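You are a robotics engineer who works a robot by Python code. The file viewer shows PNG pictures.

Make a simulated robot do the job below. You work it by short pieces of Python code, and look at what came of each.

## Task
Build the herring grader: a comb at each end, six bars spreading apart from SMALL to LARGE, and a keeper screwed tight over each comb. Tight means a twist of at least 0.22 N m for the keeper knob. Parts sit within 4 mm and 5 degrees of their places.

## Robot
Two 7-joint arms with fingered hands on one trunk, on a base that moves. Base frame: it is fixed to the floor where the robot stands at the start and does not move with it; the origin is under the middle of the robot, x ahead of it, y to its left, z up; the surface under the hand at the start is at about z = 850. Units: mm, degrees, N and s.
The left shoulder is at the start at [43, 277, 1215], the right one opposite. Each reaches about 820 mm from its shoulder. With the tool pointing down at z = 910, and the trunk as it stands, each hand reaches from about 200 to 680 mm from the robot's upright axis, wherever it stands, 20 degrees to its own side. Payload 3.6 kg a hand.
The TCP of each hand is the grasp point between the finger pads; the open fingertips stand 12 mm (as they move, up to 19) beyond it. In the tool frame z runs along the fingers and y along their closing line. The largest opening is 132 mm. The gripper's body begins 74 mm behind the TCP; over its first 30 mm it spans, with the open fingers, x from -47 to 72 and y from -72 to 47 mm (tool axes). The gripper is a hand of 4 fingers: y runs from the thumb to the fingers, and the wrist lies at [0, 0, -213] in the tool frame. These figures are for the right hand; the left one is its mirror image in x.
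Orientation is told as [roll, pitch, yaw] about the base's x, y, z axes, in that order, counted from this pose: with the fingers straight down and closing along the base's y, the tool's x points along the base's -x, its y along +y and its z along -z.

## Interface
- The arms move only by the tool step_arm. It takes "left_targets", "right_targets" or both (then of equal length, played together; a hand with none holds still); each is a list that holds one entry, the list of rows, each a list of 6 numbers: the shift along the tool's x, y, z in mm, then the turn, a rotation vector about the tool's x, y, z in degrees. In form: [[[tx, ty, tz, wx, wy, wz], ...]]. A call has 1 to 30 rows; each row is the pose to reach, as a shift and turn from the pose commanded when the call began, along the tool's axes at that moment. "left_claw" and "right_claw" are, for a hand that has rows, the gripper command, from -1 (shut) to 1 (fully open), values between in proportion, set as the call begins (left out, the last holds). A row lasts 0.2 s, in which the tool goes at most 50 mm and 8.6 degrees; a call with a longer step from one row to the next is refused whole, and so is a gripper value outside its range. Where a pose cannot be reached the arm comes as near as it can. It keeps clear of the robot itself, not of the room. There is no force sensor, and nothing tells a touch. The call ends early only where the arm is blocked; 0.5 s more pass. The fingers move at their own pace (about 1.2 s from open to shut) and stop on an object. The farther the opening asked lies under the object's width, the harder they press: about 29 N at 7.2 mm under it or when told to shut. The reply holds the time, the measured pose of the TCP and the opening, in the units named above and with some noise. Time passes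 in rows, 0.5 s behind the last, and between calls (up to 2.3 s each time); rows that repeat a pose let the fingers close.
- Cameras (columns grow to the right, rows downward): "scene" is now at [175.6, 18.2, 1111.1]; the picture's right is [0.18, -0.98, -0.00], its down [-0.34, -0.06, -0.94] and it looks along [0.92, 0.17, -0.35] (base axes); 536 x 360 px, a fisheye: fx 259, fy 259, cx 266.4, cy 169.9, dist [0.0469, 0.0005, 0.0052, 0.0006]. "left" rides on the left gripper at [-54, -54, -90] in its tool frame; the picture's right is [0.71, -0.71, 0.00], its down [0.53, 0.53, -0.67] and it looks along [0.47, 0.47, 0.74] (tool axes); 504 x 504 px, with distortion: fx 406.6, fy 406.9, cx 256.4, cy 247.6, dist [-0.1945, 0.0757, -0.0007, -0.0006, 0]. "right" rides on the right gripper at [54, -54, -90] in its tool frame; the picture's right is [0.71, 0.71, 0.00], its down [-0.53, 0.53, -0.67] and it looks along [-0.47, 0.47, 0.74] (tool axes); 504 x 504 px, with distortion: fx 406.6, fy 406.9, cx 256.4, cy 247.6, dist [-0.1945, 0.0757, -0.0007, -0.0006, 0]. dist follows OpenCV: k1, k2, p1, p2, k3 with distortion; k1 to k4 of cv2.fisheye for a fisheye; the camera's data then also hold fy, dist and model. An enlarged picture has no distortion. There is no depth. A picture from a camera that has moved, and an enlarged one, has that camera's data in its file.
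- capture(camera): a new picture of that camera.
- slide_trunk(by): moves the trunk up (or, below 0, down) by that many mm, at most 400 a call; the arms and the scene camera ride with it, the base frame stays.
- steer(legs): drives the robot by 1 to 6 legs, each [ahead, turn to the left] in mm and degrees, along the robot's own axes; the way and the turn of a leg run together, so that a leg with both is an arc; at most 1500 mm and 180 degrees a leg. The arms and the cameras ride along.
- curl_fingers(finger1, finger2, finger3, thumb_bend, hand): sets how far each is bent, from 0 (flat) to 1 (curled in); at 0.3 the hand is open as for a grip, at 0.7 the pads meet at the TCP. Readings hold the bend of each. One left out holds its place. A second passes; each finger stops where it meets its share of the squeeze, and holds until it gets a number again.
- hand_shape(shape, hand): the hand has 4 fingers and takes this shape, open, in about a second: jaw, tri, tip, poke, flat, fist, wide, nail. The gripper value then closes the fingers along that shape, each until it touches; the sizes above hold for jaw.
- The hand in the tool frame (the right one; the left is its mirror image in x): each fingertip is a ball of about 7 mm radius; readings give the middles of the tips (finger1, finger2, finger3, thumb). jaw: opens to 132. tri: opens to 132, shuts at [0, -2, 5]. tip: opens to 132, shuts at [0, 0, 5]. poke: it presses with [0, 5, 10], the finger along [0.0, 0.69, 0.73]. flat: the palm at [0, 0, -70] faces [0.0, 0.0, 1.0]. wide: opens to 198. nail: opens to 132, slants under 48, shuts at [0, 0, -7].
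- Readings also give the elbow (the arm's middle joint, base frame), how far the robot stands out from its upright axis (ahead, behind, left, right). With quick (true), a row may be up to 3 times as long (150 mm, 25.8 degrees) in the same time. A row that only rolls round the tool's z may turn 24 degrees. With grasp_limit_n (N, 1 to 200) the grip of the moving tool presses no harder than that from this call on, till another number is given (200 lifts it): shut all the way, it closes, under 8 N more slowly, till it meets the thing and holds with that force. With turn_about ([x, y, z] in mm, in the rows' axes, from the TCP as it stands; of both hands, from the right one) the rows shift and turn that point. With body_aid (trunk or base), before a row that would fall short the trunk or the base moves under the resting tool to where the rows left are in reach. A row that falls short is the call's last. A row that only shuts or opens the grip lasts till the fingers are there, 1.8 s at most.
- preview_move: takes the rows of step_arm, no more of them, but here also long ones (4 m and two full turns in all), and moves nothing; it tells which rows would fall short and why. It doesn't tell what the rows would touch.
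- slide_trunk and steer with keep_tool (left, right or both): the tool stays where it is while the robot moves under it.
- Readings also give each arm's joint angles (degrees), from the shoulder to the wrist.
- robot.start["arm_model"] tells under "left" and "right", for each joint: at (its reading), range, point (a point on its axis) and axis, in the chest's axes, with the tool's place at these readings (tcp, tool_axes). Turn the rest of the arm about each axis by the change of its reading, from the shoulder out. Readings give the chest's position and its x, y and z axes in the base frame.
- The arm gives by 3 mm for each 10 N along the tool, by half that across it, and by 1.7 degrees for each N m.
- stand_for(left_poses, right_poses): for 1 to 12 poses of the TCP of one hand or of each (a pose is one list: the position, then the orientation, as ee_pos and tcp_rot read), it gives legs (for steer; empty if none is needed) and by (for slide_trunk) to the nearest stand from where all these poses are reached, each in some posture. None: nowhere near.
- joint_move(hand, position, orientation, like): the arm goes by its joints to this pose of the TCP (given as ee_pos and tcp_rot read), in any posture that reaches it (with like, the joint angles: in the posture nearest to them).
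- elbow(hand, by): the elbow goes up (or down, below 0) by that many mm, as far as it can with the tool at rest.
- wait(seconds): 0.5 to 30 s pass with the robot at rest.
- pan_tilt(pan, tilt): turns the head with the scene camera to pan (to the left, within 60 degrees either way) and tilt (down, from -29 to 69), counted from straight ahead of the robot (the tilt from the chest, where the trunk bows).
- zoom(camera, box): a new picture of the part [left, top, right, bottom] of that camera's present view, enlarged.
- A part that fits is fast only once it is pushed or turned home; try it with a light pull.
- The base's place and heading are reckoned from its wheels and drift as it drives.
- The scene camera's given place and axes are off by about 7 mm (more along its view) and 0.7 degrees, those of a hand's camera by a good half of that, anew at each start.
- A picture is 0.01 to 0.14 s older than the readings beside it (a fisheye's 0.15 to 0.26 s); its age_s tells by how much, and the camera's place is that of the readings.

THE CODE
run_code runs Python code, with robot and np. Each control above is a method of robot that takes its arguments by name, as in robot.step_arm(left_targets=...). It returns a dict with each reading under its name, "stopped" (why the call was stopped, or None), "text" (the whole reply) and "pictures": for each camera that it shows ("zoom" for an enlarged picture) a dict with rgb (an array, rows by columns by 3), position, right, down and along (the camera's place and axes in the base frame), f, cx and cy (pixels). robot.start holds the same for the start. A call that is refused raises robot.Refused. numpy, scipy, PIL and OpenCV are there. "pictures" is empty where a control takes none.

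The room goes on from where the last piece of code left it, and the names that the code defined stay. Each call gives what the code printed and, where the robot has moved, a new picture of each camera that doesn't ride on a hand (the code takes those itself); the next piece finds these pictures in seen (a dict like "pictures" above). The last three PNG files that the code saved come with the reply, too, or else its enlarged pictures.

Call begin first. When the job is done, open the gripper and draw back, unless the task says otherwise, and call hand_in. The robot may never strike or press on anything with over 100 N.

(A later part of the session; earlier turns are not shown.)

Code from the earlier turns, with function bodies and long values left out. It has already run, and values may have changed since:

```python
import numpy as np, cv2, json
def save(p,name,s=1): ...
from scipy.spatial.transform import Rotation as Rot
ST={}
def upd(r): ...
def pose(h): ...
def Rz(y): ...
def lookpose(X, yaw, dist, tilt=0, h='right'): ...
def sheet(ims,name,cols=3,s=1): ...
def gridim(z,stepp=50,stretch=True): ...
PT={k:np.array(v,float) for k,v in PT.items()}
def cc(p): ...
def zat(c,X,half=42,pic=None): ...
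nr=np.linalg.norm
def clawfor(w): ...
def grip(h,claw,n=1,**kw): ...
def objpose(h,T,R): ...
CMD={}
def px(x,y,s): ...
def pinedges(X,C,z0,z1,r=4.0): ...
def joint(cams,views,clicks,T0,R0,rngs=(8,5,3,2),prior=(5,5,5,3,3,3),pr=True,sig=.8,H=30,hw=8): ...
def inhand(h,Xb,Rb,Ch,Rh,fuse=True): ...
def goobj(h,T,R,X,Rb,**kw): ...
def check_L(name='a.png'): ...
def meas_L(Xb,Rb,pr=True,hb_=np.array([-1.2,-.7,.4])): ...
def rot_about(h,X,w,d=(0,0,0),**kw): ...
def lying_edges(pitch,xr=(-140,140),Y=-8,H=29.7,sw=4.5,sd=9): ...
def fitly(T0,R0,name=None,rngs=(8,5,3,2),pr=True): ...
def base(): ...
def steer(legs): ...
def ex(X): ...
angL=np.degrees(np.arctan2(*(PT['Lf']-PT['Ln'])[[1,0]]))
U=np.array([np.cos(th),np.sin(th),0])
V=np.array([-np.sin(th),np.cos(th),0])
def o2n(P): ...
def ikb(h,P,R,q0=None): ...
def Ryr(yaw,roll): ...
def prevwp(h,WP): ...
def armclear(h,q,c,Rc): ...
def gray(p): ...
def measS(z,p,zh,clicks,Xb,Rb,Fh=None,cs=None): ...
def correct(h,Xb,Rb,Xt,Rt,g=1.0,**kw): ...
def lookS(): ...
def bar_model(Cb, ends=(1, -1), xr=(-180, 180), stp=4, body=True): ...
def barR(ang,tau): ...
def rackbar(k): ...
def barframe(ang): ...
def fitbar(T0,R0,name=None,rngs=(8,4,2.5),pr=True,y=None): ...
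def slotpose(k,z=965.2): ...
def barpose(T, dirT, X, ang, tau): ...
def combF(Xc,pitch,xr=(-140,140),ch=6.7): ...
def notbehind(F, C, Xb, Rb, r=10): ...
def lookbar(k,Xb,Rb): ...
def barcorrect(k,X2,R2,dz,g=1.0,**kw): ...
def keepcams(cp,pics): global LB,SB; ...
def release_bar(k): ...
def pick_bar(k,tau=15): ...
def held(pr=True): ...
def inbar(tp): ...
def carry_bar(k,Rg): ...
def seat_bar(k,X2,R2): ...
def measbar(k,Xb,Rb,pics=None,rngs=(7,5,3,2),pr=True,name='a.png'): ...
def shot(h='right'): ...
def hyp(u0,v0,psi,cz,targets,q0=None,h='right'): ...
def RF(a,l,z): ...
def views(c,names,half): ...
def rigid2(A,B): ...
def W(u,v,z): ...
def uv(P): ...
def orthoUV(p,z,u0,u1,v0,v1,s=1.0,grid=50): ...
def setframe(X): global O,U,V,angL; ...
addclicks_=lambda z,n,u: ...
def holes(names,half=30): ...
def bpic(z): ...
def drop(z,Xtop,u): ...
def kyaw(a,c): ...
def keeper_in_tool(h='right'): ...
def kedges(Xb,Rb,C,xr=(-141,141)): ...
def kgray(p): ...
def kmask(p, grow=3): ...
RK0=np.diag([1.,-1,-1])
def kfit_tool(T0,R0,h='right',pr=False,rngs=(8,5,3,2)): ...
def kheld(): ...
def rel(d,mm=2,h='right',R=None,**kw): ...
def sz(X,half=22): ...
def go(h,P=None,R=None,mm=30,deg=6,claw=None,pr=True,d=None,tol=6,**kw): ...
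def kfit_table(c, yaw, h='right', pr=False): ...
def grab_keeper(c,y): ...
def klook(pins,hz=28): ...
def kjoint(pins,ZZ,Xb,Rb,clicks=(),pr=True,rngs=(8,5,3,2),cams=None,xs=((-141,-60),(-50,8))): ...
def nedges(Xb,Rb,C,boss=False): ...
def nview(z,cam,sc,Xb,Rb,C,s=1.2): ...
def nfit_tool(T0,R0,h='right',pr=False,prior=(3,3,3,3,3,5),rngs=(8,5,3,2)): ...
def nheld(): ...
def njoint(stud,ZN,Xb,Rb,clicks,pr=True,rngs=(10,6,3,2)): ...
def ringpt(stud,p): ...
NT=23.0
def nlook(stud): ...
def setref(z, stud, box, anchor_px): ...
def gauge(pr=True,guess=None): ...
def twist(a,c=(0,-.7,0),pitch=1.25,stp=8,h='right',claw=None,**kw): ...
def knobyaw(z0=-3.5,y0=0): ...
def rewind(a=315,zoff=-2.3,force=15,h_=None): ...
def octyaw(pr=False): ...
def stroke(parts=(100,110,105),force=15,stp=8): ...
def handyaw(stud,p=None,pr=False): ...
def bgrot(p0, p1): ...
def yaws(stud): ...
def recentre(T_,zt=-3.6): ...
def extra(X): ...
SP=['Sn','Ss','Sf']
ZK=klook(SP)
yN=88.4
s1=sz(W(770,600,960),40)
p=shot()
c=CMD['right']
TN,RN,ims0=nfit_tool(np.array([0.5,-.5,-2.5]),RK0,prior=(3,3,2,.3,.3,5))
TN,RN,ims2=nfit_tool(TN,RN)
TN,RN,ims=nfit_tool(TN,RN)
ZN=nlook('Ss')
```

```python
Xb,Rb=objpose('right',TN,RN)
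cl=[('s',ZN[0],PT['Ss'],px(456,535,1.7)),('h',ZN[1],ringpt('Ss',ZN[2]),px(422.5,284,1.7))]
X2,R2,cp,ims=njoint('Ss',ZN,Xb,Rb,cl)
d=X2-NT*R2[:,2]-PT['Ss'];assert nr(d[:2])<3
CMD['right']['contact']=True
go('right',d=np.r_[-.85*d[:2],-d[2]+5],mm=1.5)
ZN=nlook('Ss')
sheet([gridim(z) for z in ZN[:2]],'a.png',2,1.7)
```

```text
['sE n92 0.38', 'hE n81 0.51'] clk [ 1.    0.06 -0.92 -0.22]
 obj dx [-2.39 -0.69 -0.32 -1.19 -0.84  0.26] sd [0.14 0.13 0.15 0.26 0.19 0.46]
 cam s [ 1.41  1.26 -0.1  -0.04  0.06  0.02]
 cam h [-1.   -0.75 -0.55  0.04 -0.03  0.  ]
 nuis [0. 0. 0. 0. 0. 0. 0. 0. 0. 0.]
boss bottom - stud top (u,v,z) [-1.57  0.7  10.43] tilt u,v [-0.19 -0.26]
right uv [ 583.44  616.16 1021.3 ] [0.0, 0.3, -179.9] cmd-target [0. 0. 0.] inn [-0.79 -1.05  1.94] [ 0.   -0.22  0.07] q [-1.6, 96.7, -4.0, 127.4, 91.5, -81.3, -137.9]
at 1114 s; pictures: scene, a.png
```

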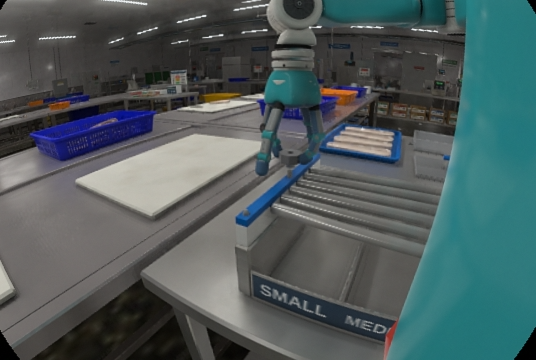

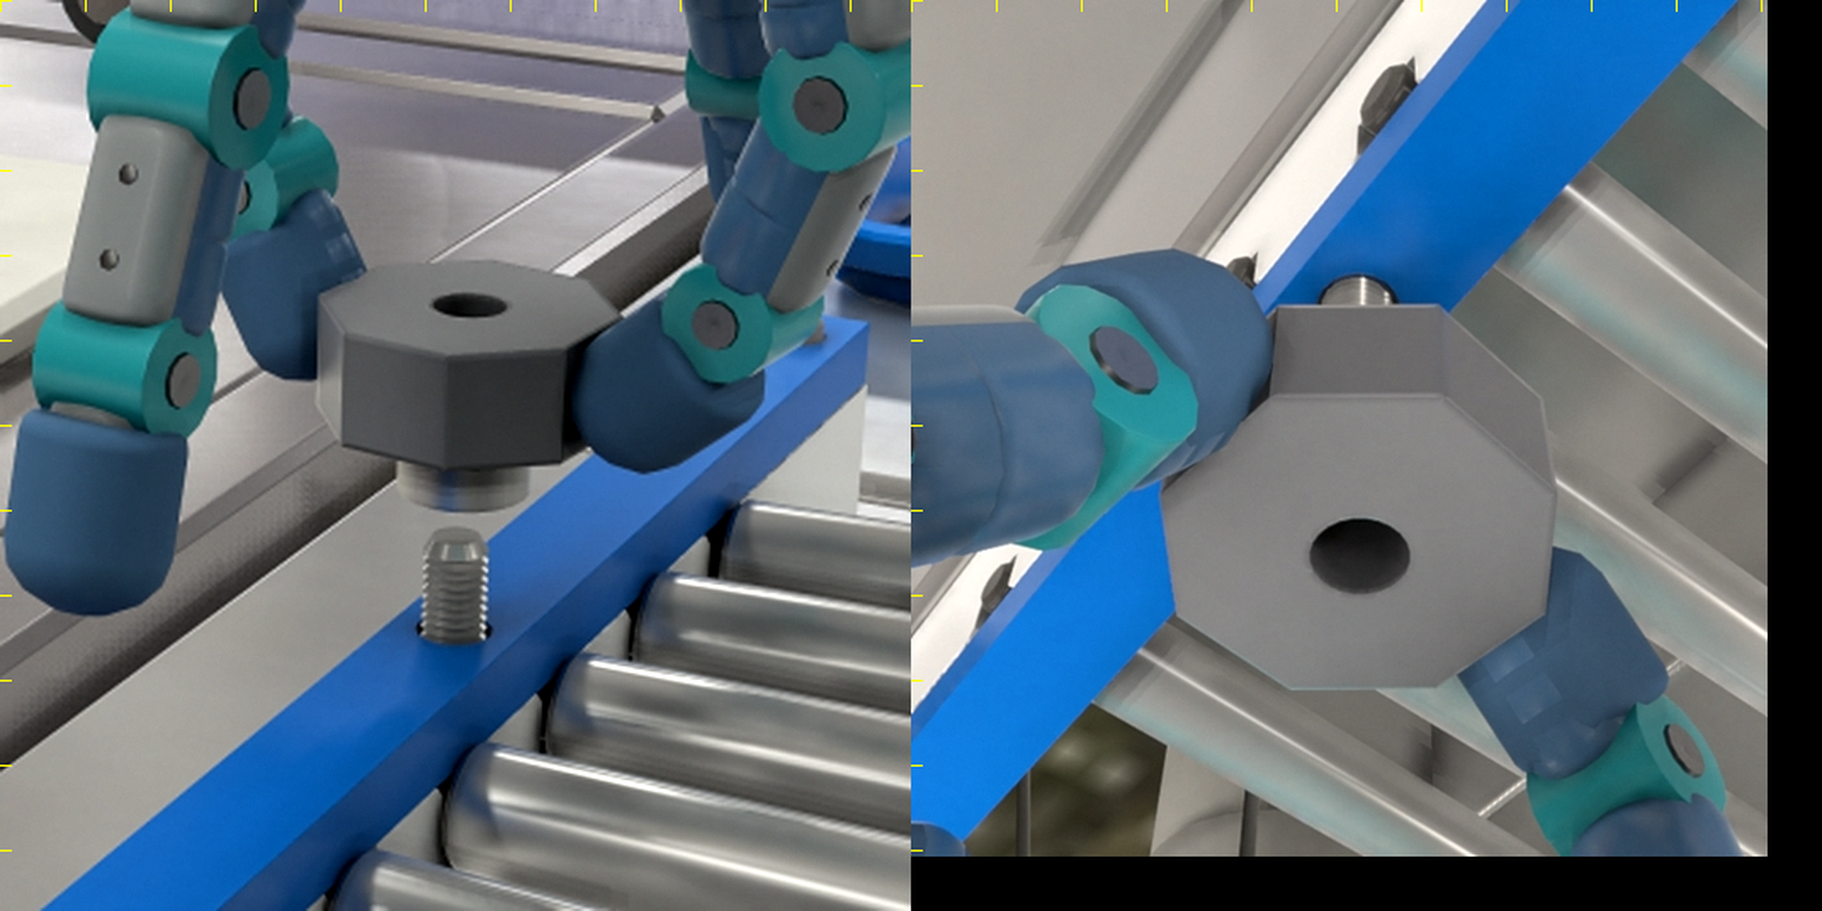

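```python
Xb,Rb=objpose('right',TN,RN)
cl=[('s',ZN[0],PT['Ss'],px(456,535,1.7)),('h',ZN[1],ringpt('Ss',ZN[2]),px(447.5,275,1.7))]
X2,R2,cp,ims=njoint('Ss',ZN,Xb,Rb,cl)
d=X2-NT*R2[:,2]-PT['Ss'];assert nr(d[:2])<2
setref(ZN[0],'Ss',(330,350,450,520),px(454,630,1.7))
go('right',d=np.r_[-.6*d[:2],-d[2]+1],mm=1)
h,z=gauge(guess=1016);d0=CMD['right']['P'][2]-h;print('free offset',d0)
for i in range(8):
    go('right',d=[0,0,-1.6],mm=.8,pr=False);h,z=gauge(guess=h-1.5);e=CMD['right']['P'][2]-h-d0;print('  pressed',round(e,2))
    if e<-2.3: break
TN2,RN2,im=nfit_tool(TN,RN)
sheet([z]+im,'a.png',2,1.3)
```

```text
['sE n97 0.28', 'hE n79 0.59'] clk [-0.23  0.43  0.07 -0.13]
 obj dx [-0.69  0.24 -1.82 -0.91 -1.01  1.26] sd [0.14 0.13 0.14 0.25 0.18 0.48]
 cam s [ 1.    0.91  0.02 -0.01  0.05  0.02]
 cam h [-1.06  0.05 -2.04  0.04 -0.05 -0.01]
 nuis [0. 0. 0. 0. 0. 0. 0. 0. 0. 0.]
boss bottom - stud top (u,v,z) [ 0.9  -0.12  5.74] tilt u,v [-0.4  -0.52]
right uv [ 583.08  615.69 1015.4 ] [0.0, 0.3, -179.9] cmd-target [0. 0. 0.] inn [-0.54 -1.56  0.78] [ 0.   -0.22  0.07] q [-1.0, 95.9, -5.3, 127.6, 90.5, -81.3, -137.6]
gauge match 0.96 knob top 1016.76 gap to keeper 13.56 lateral 0.07
free offset -2.13929348453064
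gauge match 0.96 knob top 1014.16 gap to keeper 10.96 lateral 0.43
  pressed 1.0
gauge match 0.96 knob top 1012.62 gap to keeper 9.42 lateral 0.38
  pressed 0.94
gauge match 0.95 knob top 1011.1 gap to keeper 7.9 lateral 0.99
  pressed 0.86
gauge match 0.94 knob top 1009.02 gap to keeper 5.82 lateral 0.32
  pressed 1.34
gauge match 0.94 knob top 1008.04 gap to keeper 4.84 lateral -0.05
  pressed 0.72
gauge match 0.94 knob top 1008.04 gap to keeper 4.84 lateral 0.02
  pressed -0.88
gauge match 0.93 knob top 1008.06 gap to keeper 4.86 lateral 0.09
  pressed -2.5
knob in tool [ 0.21 -2.33 -3.38] tilt [-0.41 -0.11] yaw -0.3611006806470212
at 1125 s; pictures: scene, a.png
```

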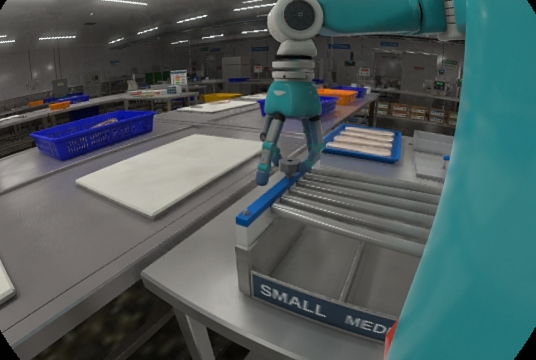

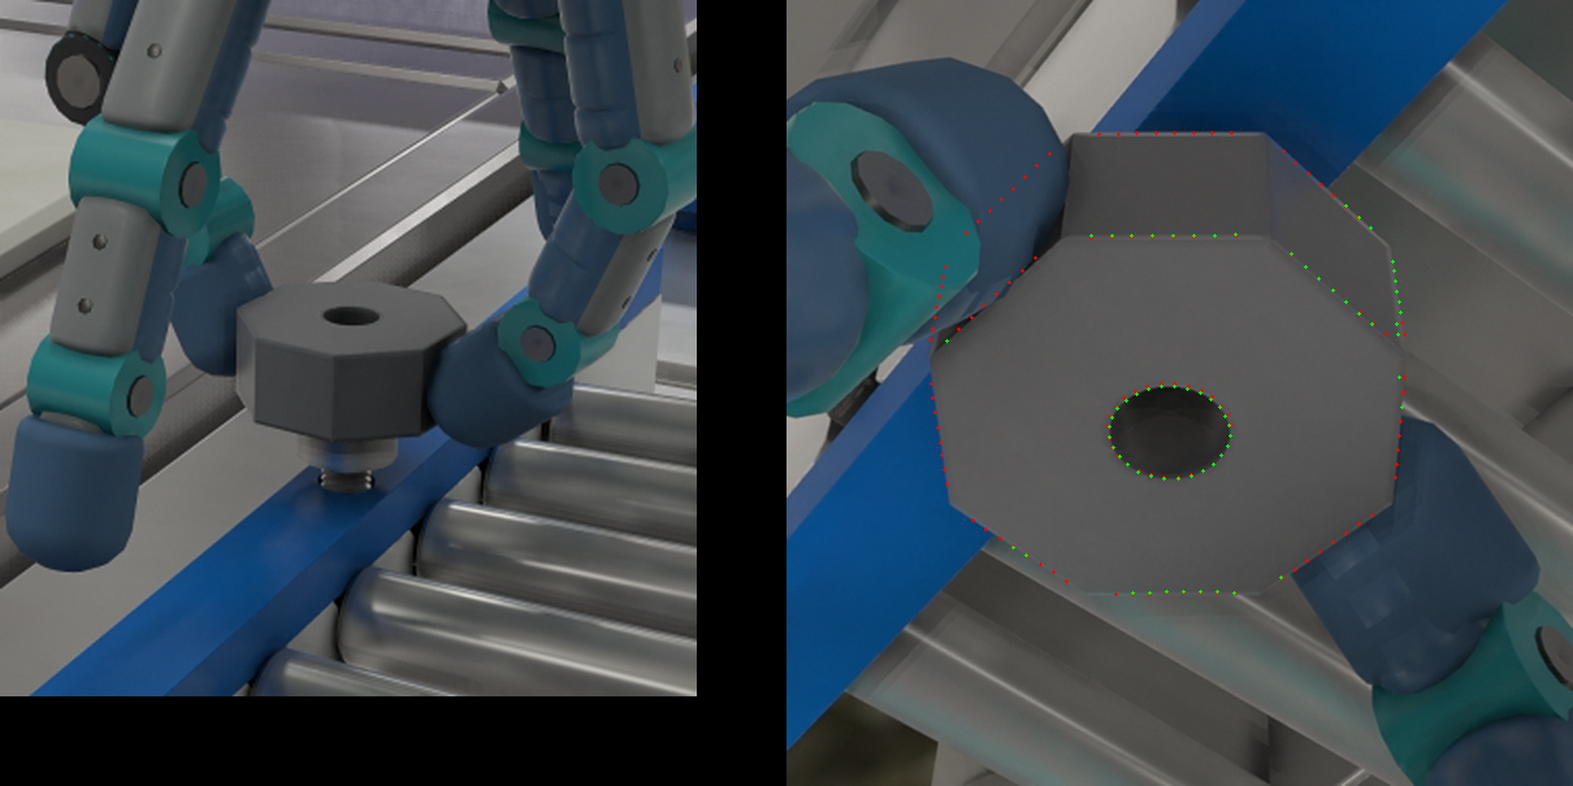

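```python
go('right',d=[0,0,1.3],mm=1,pr=False)
PV=(0,-.4,0)
def stroke(parts,force=15,stp=8,close=True):
    if close: grip('right',-1,grasp_limit_n=force)
    ims=[];hl=None
    for a in parts:
        twist(a,c=PV,pitch=1.1,stp=stp);h,z=gauge(guess=HN[0]);T_,R_,im=octyaw();y=np.degrees(np.arctan2(R_[1,0],R_[0,0]));ims+=im;TOT[0]+=a
        if h and abs(h-HN[0])<1.5: HN[0]=h
        if abs(y)>5.5: print('LAG',TOT);return False,y,ims+[z]
    return True,y,ims+[z]
def rewind(y,a=315):
    grip('right',clawfor(52),n=2)
    a=a-y
    twist(-a/2,c=PV,pitch=0,stp=8);twist(-a/2,c=PV,pitch=0,stp=8)
    T_,R_,im=octyaw();recentre(T_,-3.2)
HN=[1008.0];TOT=[0]
ok,y,ims=stroke((100,100,95),close=False)
for k in range(2):
    if not ok: break
    rewind(y);ok,y,ims=stroke((100,110,105))
print(TOT,HN)
sheet(ims[-2:],'a.png',2)
```

```text
twist 100 uv [ 581.98  618.34 1004.8 ] [0.0, -0.2, 80.1] inn [-1.55  0.47  0.39] [0.2  0.04 0.07] j7 -37.3 w 29.6 None
gauge match 0.84 knob top 1007.68 gap to keeper 4.48 lateral -0.02
knob in tool [ 0.06 -1.73 -3.2 ] tilt [-0.06 -0.71] yaw -0.16977986355856564
twist 100 uv [ 581.55  619.8  1005.1 ] [0.0, -0.1, -19.8] inn [-2.68  1.57  0.99] [-0.03 -0.02  0.17] j7 62.2 w 29.8 None
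gauge match 0.88 knob top 1007.36 gap to keeper 4.16 lateral 0.04
knob in tool [ 0.17 -0.91 -2.57] tilt [-0.05  0.09] yaw -0.7912209207725497
twist 95 uv [ 583.09  618.31 1005.1 ] [0.0, 0.3, -114.7] inn [-1.2   0.81  1.28] [ 0.27 -0.05  0.27] j7 157.2 w 29.7 None
gauge match 0.83 knob top 1007.08 gap to keeper 3.88 lateral -0.18
knob in tool [ 0.66 -1.57 -2.99] tilt [-0.64  0.29] yaw -0.5756793803991945
grip [ 491.3  681.6 1003.4] [-0.1, 0.2, -114.9] w 52.4 [[90.6, -0.1, -3.7], [-0.7, 33.4, 5.0], [-94.2, 0.5, -8.3], [0.5, -32.3, 4.9]]
twist -157.7878396901996 uv [ 583.97  616.4  1002.4 ] [-0.1, 0.0, 42.8] inn [ 0.53 -1.45 -1.42] [-0.07  0.01 -0.01] j7 -0.5 w 52.4 None
twist -157.7878396901996 uv [ 582.63  616.15 1002.8 ] [0.0, -0.1, -159.3] inn [-1.18 -1.18 -1.02] [-0.04  0.17  0.1 ] j7 -158.5 w 52.4 None
knob in tool [ 0.1  -2.31 -4.34] tilt [-1.25  0.23] yaw 0.08619782993766406
grip [ 491.2  683.7 1003.3] [-0.2, -0.2, -159.4] w 30.0 [[89.9, -0.6, -4.5], [0.4, 20.0, 5.1], [-89.9, 0.5, -4.0], [-0.4, -21.1, 5.0]]
twist 100 uv [ 581.96  617.24 1003.7 ] [0.0, 0.0, 100.5] inn [-0.21 -1.2  -0.61] [-0.    0.08 -0.1 ] j7 -57.9 w 29.5 None
gauge match 0.88 knob top 1006.76 gap to keeper 3.56 lateral -0.05
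knob in tool [ 0.04 -0.99 -4.49] tilt [ 0.26 -0.14] yaw -0.8252812361228288
twist 110 uv [ 582.96  617.22 1002.5 ] [-0.3, 0.0, -9.2] inn [ 0.33 -1.57 -1.47] [-0.3   0.13  0.2 ] j7 52.0 w 28.9 None
gauge match 0.91 knob top 1006.28 gap to keeper 3.08 lateral -0.01
knob in tool [ 0.2  -0.61 -4.75] tilt [0.11 0.36] yaw -1.3523817834819567
twist 105 uv [ 583.53  618.66 1002.2 ] [0.0, -0.2, -114.6] inn [ 0.43  0.49 -1.45] [-0.18  0.16 -0.2 ] j7 156.9 w 28.9 None
gauge match 0.82 knob top 1005.98 gap to keeper 2.78 lateral 0.04
knob in tool [ 0.62 -0.92 -4.14] tilt [-0.5  -0.14] yaw -1.0685808662722045
grip [ 491.7  682.7 1003.2] [0.0, -0.2, -114.4] w 51.3 [[94.5, -0.4, -8.0], [0.0, 31.6, 5.4], [-94.9, 0.4, -9.5], [-0.3, -32.8, 4.5]]
twist -158.0342904331361 uv [ 582.32  617.8  1003.1 ] [-0.3, -0.1, 43.7] inn [-0.03 -0.97 -0.55] [-0.15 -0.2   0.06] j7 -0.7 w 51.9 None
twist -158.0342904331361 uv [ 582.57  616.46 1002.4 ] [0.2, -0.1, -158.3] inn [-0.06 -1.6  -1.25] [-0.22  0.1   0.03] j7 -159.1 w 51.9 None
knob in tool [ 1.18 -1.89 -3.5 ] tilt [-1.36  0.15] yaw 0.09368651672393943
grip [ 491.4  683.3 1001. ] [0.1, -0.2, -158.5] w 29.3 [[89.1, 0.5, -2.3], [0.0, 20.6, 3.8], [-88.0, 0.1, -3.0], [0.0, -20.8, 4.6]]
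twist 100 uv [ 582.97  619.03 1001.8 ] [-0.3, 0.2, 101.7] inn [ 0.68 -0.01 -1.76] [-0.14 -0.26  0.03] j7 -58.8 w 29.7 None
gauge match 0.87 knob top 1005.68 gap to keeper 2.48 lateral 0.17
knob in tool [ 1.11 -0.41 -4.49] tilt [0.34 0.17] yaw -0.905916213915371
twist 110 uv [ 582.46  617.28 1002.4 ] [-0.2, 0.1, -8.6] inn [-0.07 -2.28 -0.82] [-0.18  0.21 -0.27] j7 51.0 w 29.0 None
gauge match 0.92 knob top 1005.24 gap to keeper 2.04 lateral -0.15
knob in tool [ 0.73 -0.13 -4.02] tilt [0.   0.38] yaw -1.2868761034397698
twist 105 uv [ 582.19  619.22 1002.1 ] [-0.2, -0.3, -113.2] inn [-0.88  0.17 -0.8 ] [-0.2   0.38  0.13] j7 155.6 w 29.0 None
gauge match 0.81 knob top 1004.92 gap to keeper 1.72 lateral -0.18
knob in tool [ 1.03 -0.02 -3.72] tilt [-0.5   0.15] yaw -0.5893891336898236
[925] [np.float64(1004.919999999991)]
at 1180 s; pictures: scene, a.png
```

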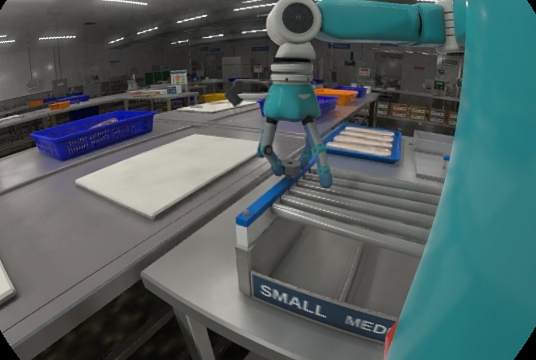

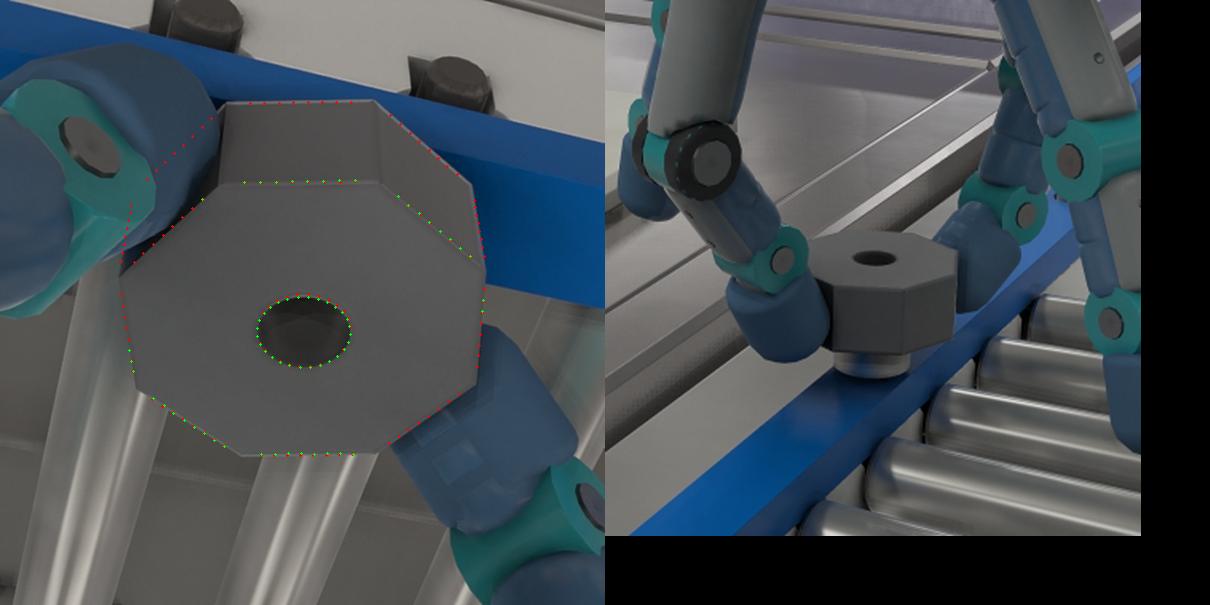

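```python
import io,contextlib
def quiet(f,*a,**k):
    with contextlib.redirect_stdout(io.StringIO()): return f(*a,**k)
def fine(n,a=25,thr=3.8):
    for i in range(n):
        quiet(twist,a,c=PV,pitch=1.2,stp=6);TOT[0]+=a;T_,R_,im=quiet(octyaw);y=np.degrees(np.arctan2(R_[1,0],R_[0,0]));h,z=gauge(pr=False,guess=HN[0])
        print(TOT[0],'lag %.1f'%y,'ir %.2f'%CMD['right']['ir'][2],'j7',ST['right_joint angles'][6],'top',h and round(h,2))
        if abs(y)>thr: return False,y,im+[z]
    return True,y,im+[z]
quiet(rewind,y);ok,y,ims=stroke((100,65))
if ok: ok,y,ims=fine(6)
if ok:
    quiet(rewind,y);grip('right',-1,grasp_limit_n=15);ok,y,ims=fine(12)
sheet(ims[-2:],'a.png',2)
```

```text
grip [ 490.   681.8 1002.5] [0.2, 0.0, -157.7] w 28.7 [[90.9, 0.4, -4.6], [-0.2, 20.8, 4.6], [-92.3, -0.7, -7.8], [0.2, -21.5, 4.6]]
twist 100 uv [ 581.4  617.6 1000.9] [-0.2, -0.1, 101.9] inn [-0.48 -0.68 -1.55] [ 0.14 -0.1  -0.36] j7 -58.8 w 28.5 None
gauge match 0.87 knob top 1004.56 gap to keeper 1.36 lateral 0.65
knob in tool [ 1.43 -1.87 -3.81] tilt [0.83 0.17] yaw -1.1830510374051295
twist 65 uv [ 583.25  618.8  1000.5 ] [-0.2, -0.2, 37.1] inn [ 1.07  0.32 -1.75] [-0.04 -0.2  -0.16] j7 5.8 w 28.5 None
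gauge match 0.73 knob top None gap to keeper None lateral None
knob in tool [ 1.3  -1.4  -3.67] tilt [-0.21  0.76] yaw -1.0744247263178757
1115 lag -0.8 ir -0.46 j7 31.0 top None
1140 lag -1.3 ir -0.36 j7 56.0 top 1004.18
1165 lag -1.3 ir 0.04 j7 80.3 top 1004.12
1190 lag -1.1 ir -0.16 j7 105.7 top None
1215 lag -1.3 ir 0.04 j7 130.0 top 1003.88
1240 lag -0.7 ir 0.04 j7 155.3 top 1003.78
grip [490.4 682.7 999.4] [0.0, 0.0, -156.9] w 29.4 [[86.3, 0.0, -2.0], [0.9, 19.8, 4.7], [-86.9, -0.2, -1.8], [-0.1, -21.2, 5.8]]
1265 lag -1.2 ir 0.01 j7 -135.3 top 1003.72
1290 lag -1.0 ir 0.01 j7 -110.6 top 1003.78
1315 lag -1.3 ir 0.01 j7 -85.4 top None
1340 lag -1.3 ir -0.09 j7 -60.3 top None
1365 lag -1.0 ir -0.19 j7 -35.3 top None
1390 lag -1.1 ir -0.19 j7 -10.3 top 1003.28
1415 lag -1.0 ir -0.19 j7 14.6 top None
1440 lag -1.4 ir -0.09 j7 39.4 top None
1465 lag -1.6 ir -0.09 j7 64.7 top None
1490 lag -2.9 ir 0.11 j7 89.2 top None
1515 lag -4.4 ir 0.31 j7 114.2 top None
at 1233 s; pictures: scene, a.png
```

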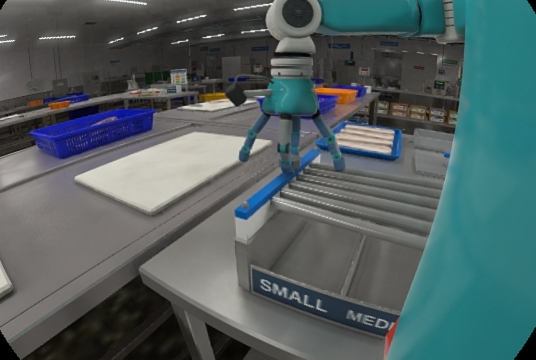

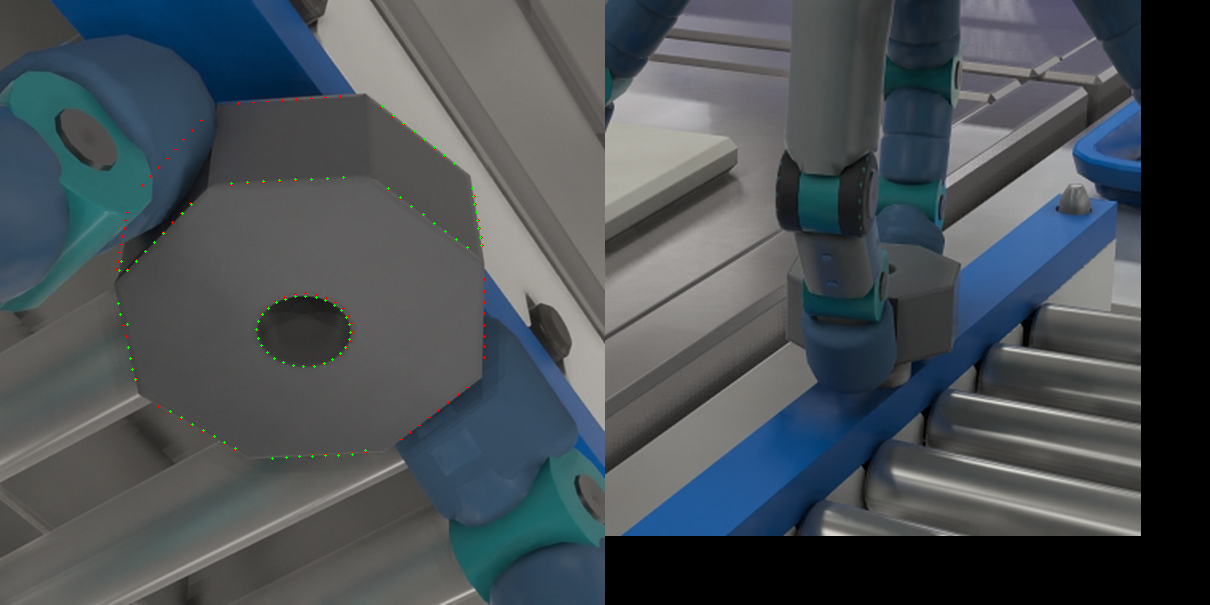

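```python
quiet(rewind,y,135)
y0=yaws('Ss');grip('right',-1,grasp_limit_n=17);y1=yaws('Ss')
cum=0
for i in range(7):
    quiet(twist,8,c=PV,pitch=1.2,stp=3);cum+=8;yy=quiet(yaws,'Ss');lag=y0[0]+cum-yy[0]
    print('>>> cum',cum,'wrist lag %.2f deg = %.2f N m'%(lag,lag/1.7),'knob turned %.1f'%(yy[1]-y0[1]),'ir',CMD['right']['ir'][2].round(2),'finger lag %.1f'%(yy[1]-yy[0]))
    if lag>.78 or yy[1]-y0[1]<cum-12: break
grip('right',clawfor(52),n=2);y2=yaws('Ss');print('spring back %.2f = %.2f N m'%(y2[0]-yy[0],(y2[0]-yy[0])/1.7),'knob turned %.1f'%(y2[1]-y0[1]))
h,z=gauge(guess=1003)
sheet(yy[3]+[z],'a.png',3)
```

```text
knob in tool [ 1.38 -0.79 -3.23] tilt [-0.49  0.67] yaw 0.12276174644732188
   hand turn 119.17  knob abs 29.3  reading 67.7 j7 -25.0
grip [ 491.7  682.4 1000.9] [-0.3, 0.1, 67.7] w 28.1 [[89.3, -0.1, -3.0], [-0.7, 20.7, 5.1], [-87.9, 0.3, -2.9], [0.7, -18.7, 5.5]]
knob in tool [ 1.28  0.04 -3.69] tilt [-0.57  0.94] yaw 0.14856257695999464
   hand turn 119.23  knob abs 29.4  reading 67.7 j7 -25.1
>>> cum 8 wrist lag 0.21 deg = 0.12 N m knob turned 4.8 ir 0.28 finger lag -2.8
>>> cum 16 wrist lag 0.77 deg = 0.45 N m knob turned 11.7 ir 0.68 finger lag -3.4
>>> cum 24 wrist lag 0.61 deg = 0.36 N m knob turned 19.1 ir 0.58 finger lag -4.2
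>>> cum 32 wrist lag 0.43 deg = 0.25 N m knob turned 26.4 ir 0.68 finger lag -5.0
>>> cum 40 wrist lag 0.92 deg = 0.54 N m knob turned 33.5 ir 0.78 finger lag -5.4
grip [492.4 683.5 999.9] [-0.1, -0.1, 27.8] w 53.5 [[95.9, 0.1, -9.2], [0.2, 33.0, 4.6], [-95.9, -0.4, -8.7], [0.0, -32.8, 4.9]]
knob in tool [ 2.49 -1.83 -3.36] tilt [-0.48  0.13] yaw -6.393330508915218
   hand turn 159.00  knob abs 17.6  reading 27.8 j7 14.6
spring back 0.75 = 0.44 N m knob turned 33.3
gauge match 0.76 knob top None gap to keeper None lateral None
at 1247 s; pictures: scene, a.png
```

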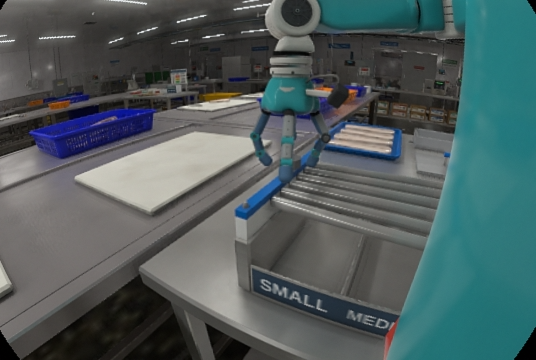

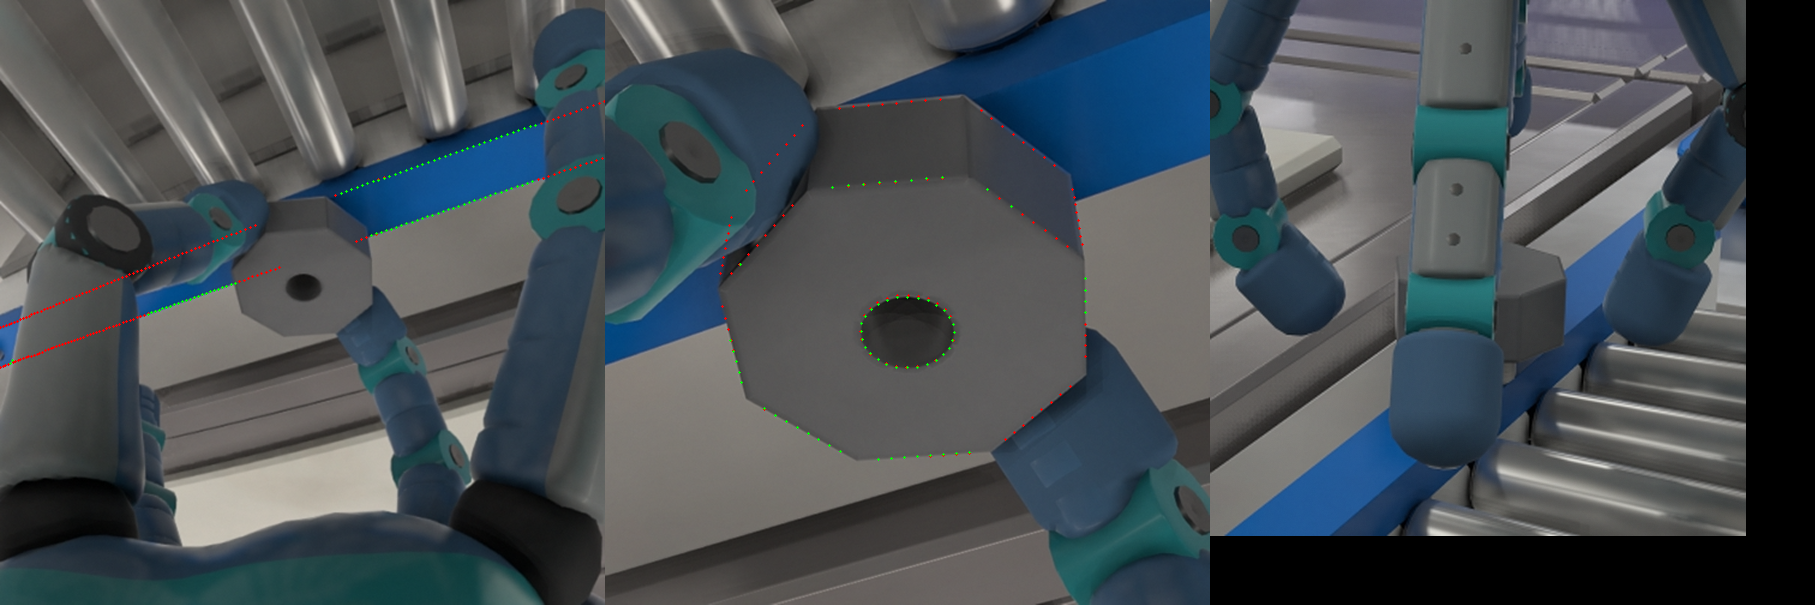

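```python
quiet(rewind,-6.4,45)
y0=yaws('Ss');grip('right',-1,grasp_limit_n=17);y1=yaws('Ss')
cum=0
for i in range(4):
    quiet(twist,7,c=PV,pitch=1.2,stp=3);cum+=7;yy=quiet(yaws,'Ss');lag=y0[0]+cum-yy[0]
    print('>>> cum',cum,'wrist lag %.2f deg = %.2f N m'%(lag,lag/1.7),'knob turned %.1f'%(yy[1]-y0[1]),'ir',CMD['right']['ir'][2].round(2),'finger lag %.1f'%(yy[1]-yy[0]))
    if yy[1]-yy[0]<-7.3 or (lag>.95 and i>1): break
ya=[handyaw('Ss')[0] for _ in range(2)]
grip('right',clawfor(52),n=2);y2=yaws('Ss');print('spring back %.2f = %.2f N m'%(y2[0]-yy[0],(y2[0]-yy[0])/1.7),'knob turned %.1f'%(y2[1]-y0[1]),ya)
h,z=gauge(guess=1003)
sheet(yy[3]+[z],'a.png',3)
```

```text
knob in tool [ 1.08 -2.21 -3.72] tilt [-0.35 -0.1 ] yaw -0.325073338909146
   hand turn 108.21  knob abs 17.9  reading 78.6 j7 -35.6
grip [489.9 683.4 999.6] [-0.1, 0.2, 78.6] w 30.7 [[93.2, 0.2, -6.1], [0.5, 19.9, 4.8], [-94.9, 0.5, -6.9], [-0.7, -22.0, 4.8]]
knob in tool [ 1.08 -2.2  -3.75] tilt [-0.23 -0.31] yaw -0.6272256010418847
   hand turn 108.18  knob abs 17.5  reading 78.6 j7 -35.7
>>> cum 7 wrist lag 1.06 deg = 0.63 N m knob turned 1.0 ir 0.88 finger lag -5.3
>>> cum 14 wrist lag 1.06 deg = 0.62 N m knob turned 6.6 ir 0.78 finger lag -6.7
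>>> cum 21 wrist lag 0.97 deg = 0.57 N m knob turned 13.0 ir 0.68 finger lag -7.4
grip [ 489.   684.7 1000.8] [0.1, 0.2, 58.1] w 51.8 [[96.2, -0.1, -8.8], [-0.2, 31.6, 4.9], [-95.6, 0.0, -10.5], [-0.3, -32.9, 4.7]]
knob in tool [ 0.81 -1.79 -3.29] tilt [-0.74  0.39] yaw -8.539586342759932
   hand turn 128.75  knob abs 30.2  reading 58.1 j7 -15.5
spring back 0.51 = 0.30 N m knob turned 12.3 [np.float64(-128.2337518494014), np.float64(-128.24554429476674)]
gauge match 0.78 knob top 1003.02 gap to keeper -0.18 lateral -0.36
at 1259 s; pictures: scene, a.png
```

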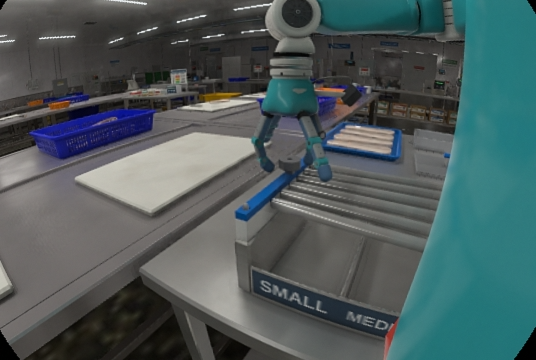

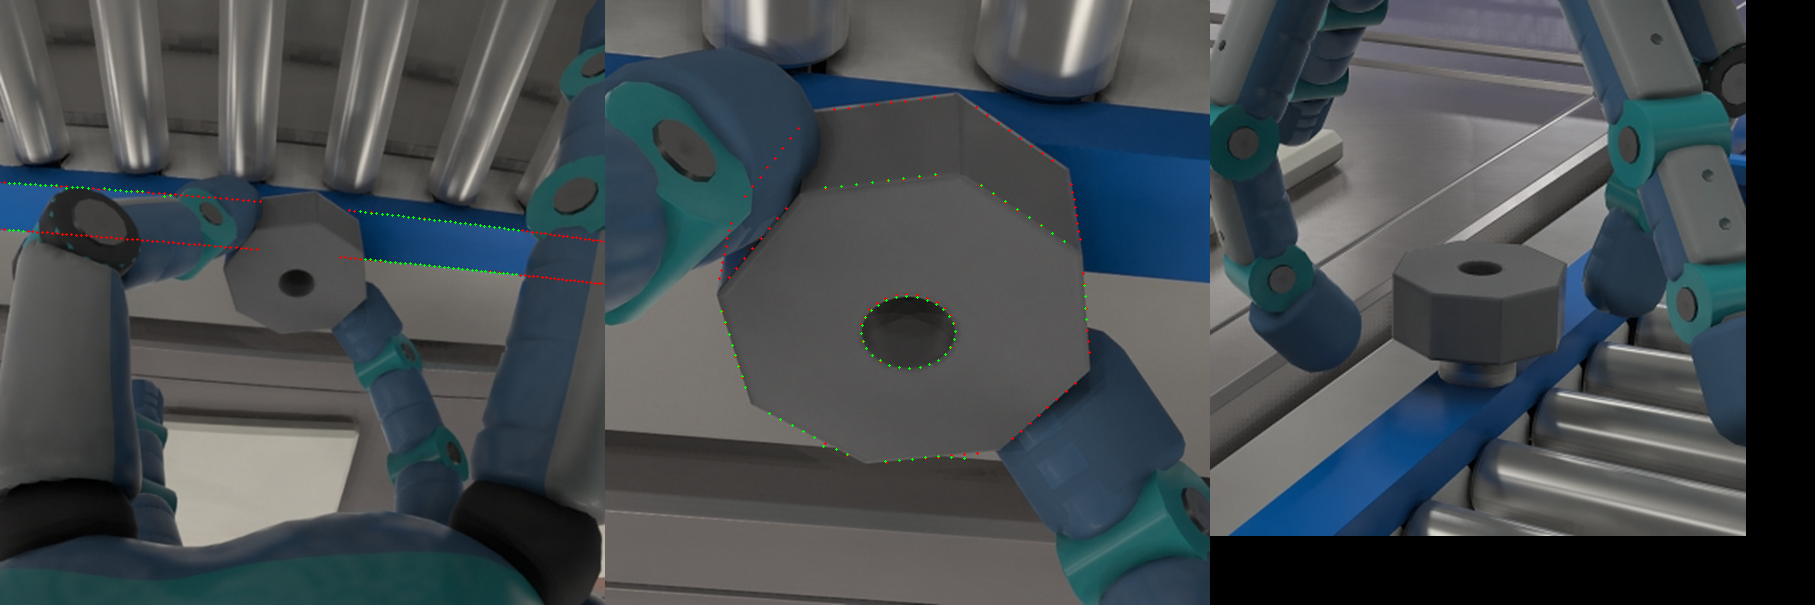

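```python
CMD['right']['contact']=False
go('right',d=[0,0,30],mm=6,pr=False)
go('right',d=[0,0,60],mm=15,pr=False)
upd(robot.hand_shape(shape='wide',hand='right'))
P,R=lookpose(W(582,618,965),angL-90,330,-8);print(uv(P))
prevwp('right',[(W(600,680,1110),Rz(-30)),(P,R)])
go('right',W(600,680,1110),Rz(-30),mm=25,deg=7,pr=False)
go('right',P,R,mm=25,deg=7)
p1=shot();z1=zat('right',W(582,618,965),130,cc(p1))
z1b=zat('right',W(582,238,985),70,cc(p1))
sheet([p1,z1,z1b],'a.png',3,1.25)
```

```text
[ 582.    781.23 1099.11]
right hand would fall short: row 2 (row 2: joint 6, 7 at its end (1 is at the shoulder); short by 12.0 mm and 27.0 degrees; another posture of the arm reaches the last pose; with body_aid the robot looks for a place from which the rows are in reach)
right fingertips at the last pose, as now bent (base frame): [[537.0, 928.0, 1108.0], [552.0, 784.0, 1127.0], [407.0, 767.0, 1127.0], [391.0, 911.0, 1107.0]]
right uv [ 582.88  780.54 1100.  ] [5.7, -5.5, -128.4] cmd-target [ 0.56 -0.34  0.53] inn [ 0.95 -0.58  0.89] [ 0.1  -0.11  0.19] q [-65.3, 146.7, 51.5, 73.6, 129.2, -80.3, 144.3]
at 1271 s; pictures: scene, a.png
```

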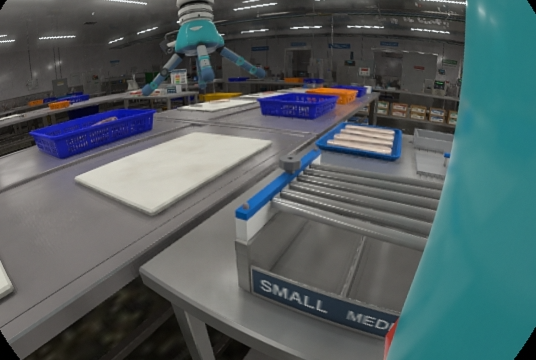

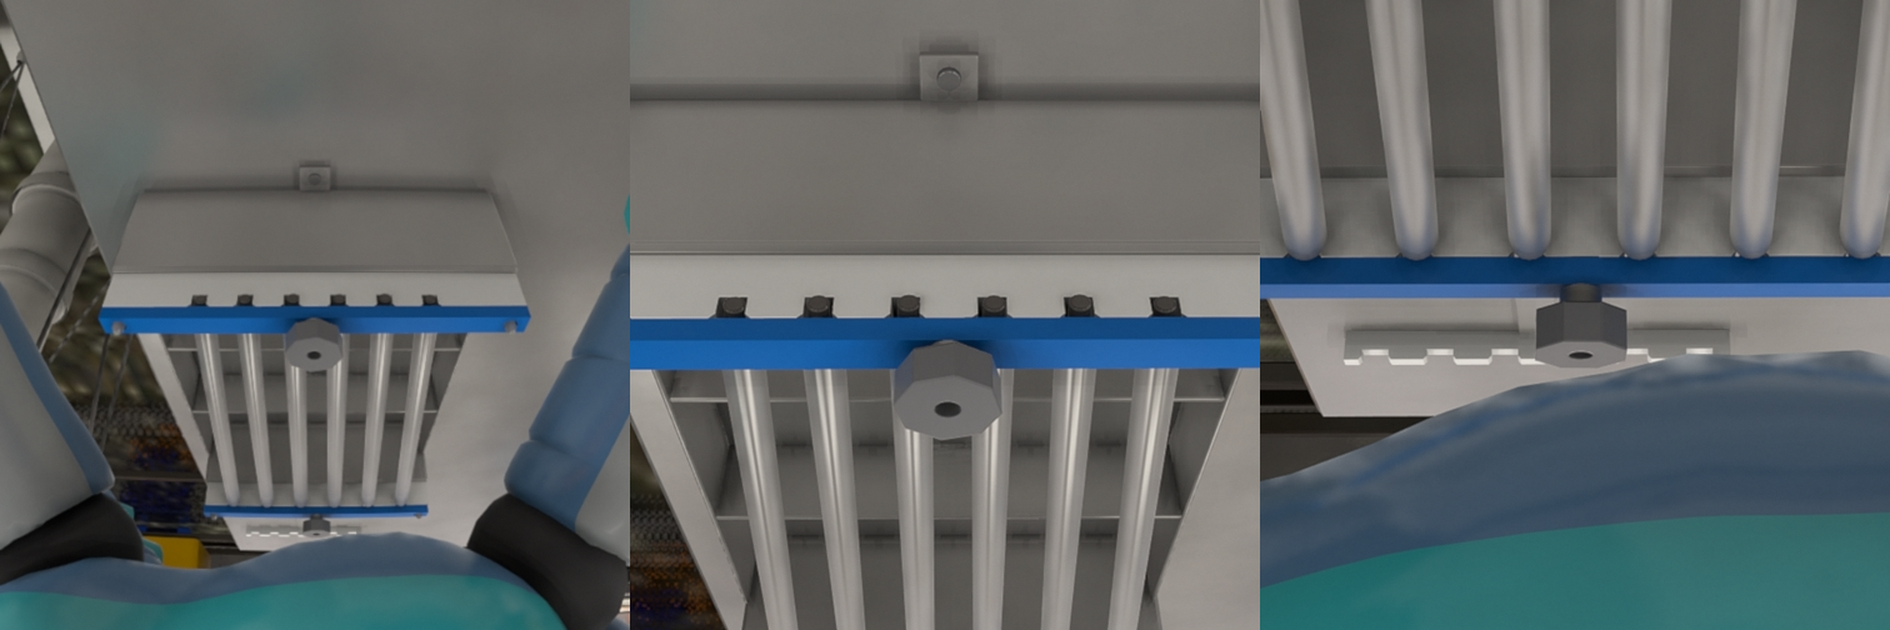

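```python
P,R=lookpose(W(582,450,965),angL-90,400,25);print(uv(P))
prevwp('right',[(P,R)])
try:
    go('right',P,R,mm=25,deg=5)
    p1=shot();save(orthoUV(cc(p1),968,420,745,200,660,2.4,50),'a.png')
except RuntimeError as e: print(e)
upd(robot.hand_shape(shape='jaw',hand='right'))
hd=ST['robot x, y, heading'][2]
prevwp('right',[(RF(400,-230,1150),Rz(-60))])
```

```text
[ 582.    534.01 1233.24]
every row is in reach
right fingertips at the last pose, as now bent (base frame): [[566.0, 667.0, 1280.0], [581.0, 534.0, 1218.0], [435.0, 517.0, 1218.0], [419.0, 649.0, 1282.0]]
right uv [ 580.72  533.71 1233.5 ] [-18.3, 17.4, -131.6] cmd-target [-0.69 -0.25  0.15] inn [-1.24 -0.45  0.26] [ 0.04  0.03 -0.46] q [-37.0, 81.0, 87.5, 137.9, 113.5, -105.6, 170.6]
right hand would fall short: row 1 (row 1: joint 1, 2 at its end (1 is at the shoulder); short by 11.0 mm and 2.0 degrees; another posture of the arm reaches the last pose; with body_aid the robot looks for a place from which the rows are in reach)
right fingertips at the last pose, as now bent (base frame): [[233.0, 829.0, 1145.0], [331.0, 801.0, 1143.0], [305.0, 704.0, 1143.0], [206.0, 729.0, 1145.0]]
at 1275 s; pictures: scene, a.png
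```

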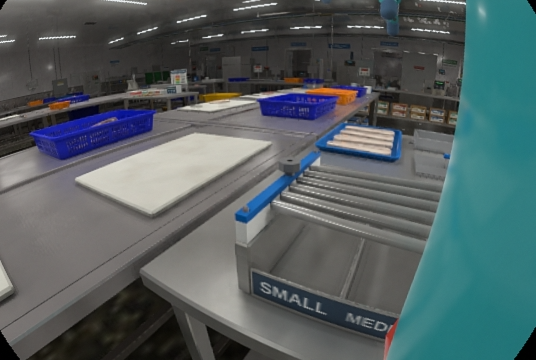

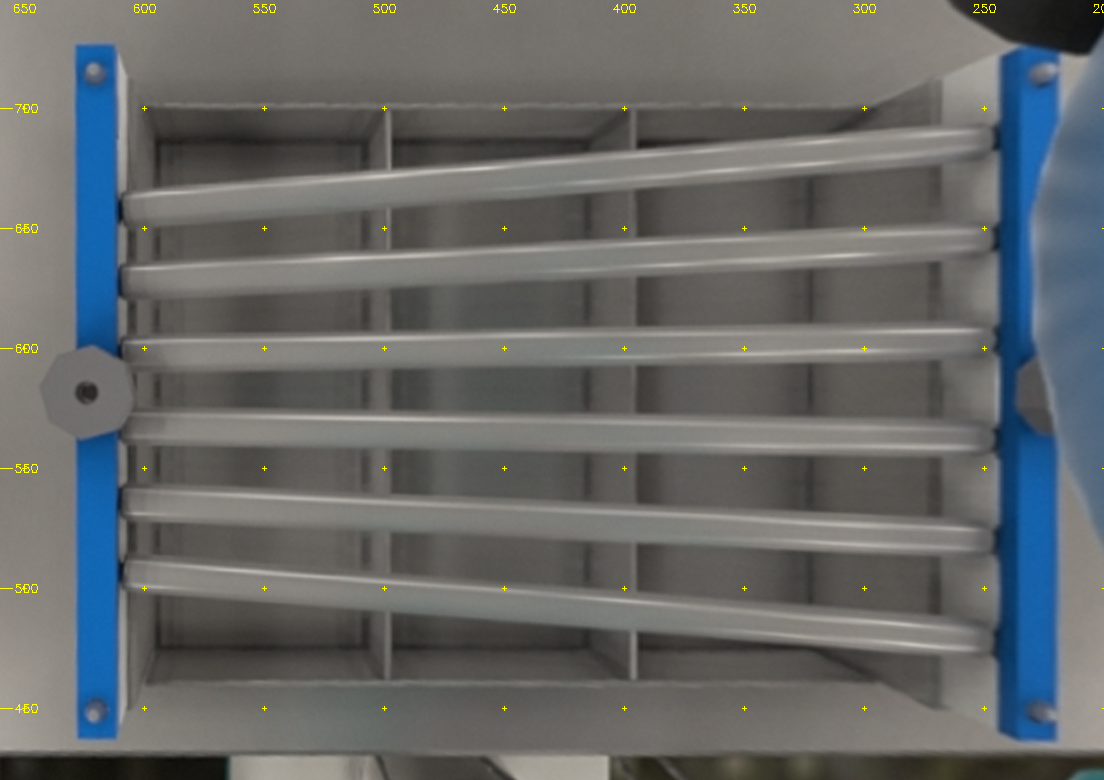

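```python
P,R=W(470,730,1215),Rz(-70)
P0,R0=CMD['right']['P'],CMD['right']['R']
r=robot.preview_move(right_targets=[[[float(x) for x in np.r_[R0.T@(P-P0),np.degrees(Rot.from_matrix(R0.T@R).as_rotvec())]]]]);print(r['text'])
if 'every row is in reach' in r['text']:
    try: go('right',P,R,mm=25,deg=6,claw=1)
    except RuntimeError as e: print(e)
upd(robot.pan_tilt(pan=-60,tilt=20))
print(uv(pose('right')[0]),ST['right_gripper_width'],uv(pose('left')[0]),ST['left_gripper_width'],uv(ST['right_elbow']))
ps=cc(shot('scene'));sheet([zat('scene',PT['Ss']+[0,0,-5],14,ps),zat('scene',W(560,540,950),110,ps)],'a.png',2,1.4)
```

```text
every row is in reach
right fingertips at the last pose, as now bent (base frame): [[341.0, 849.0, 1210.0], [433.0, 805.0, 1208.0], [390.0, 714.0, 1208.0], [297.0, 756.0, 1210.0]]
right uv [ 471.33  729.99 1213.7 ] [-0.1, 0.1, -69.8] cmd-target [ 0.74  0.08 -0.73] inn [ 1.33  0.14 -1.3 ] [0.06 0.13 0.2 ] q [-52.4, 138.9, 69.2, 96.9, 123.8, -88.6, 113.1]
[ 471.14  730.01 1213.9 ] 131.1 [-202.69  672.99 1105.9 ] 132.1 [ 624.6   480.34 1420.2 ]
at 1279 s; pictures: scene, a.png
```

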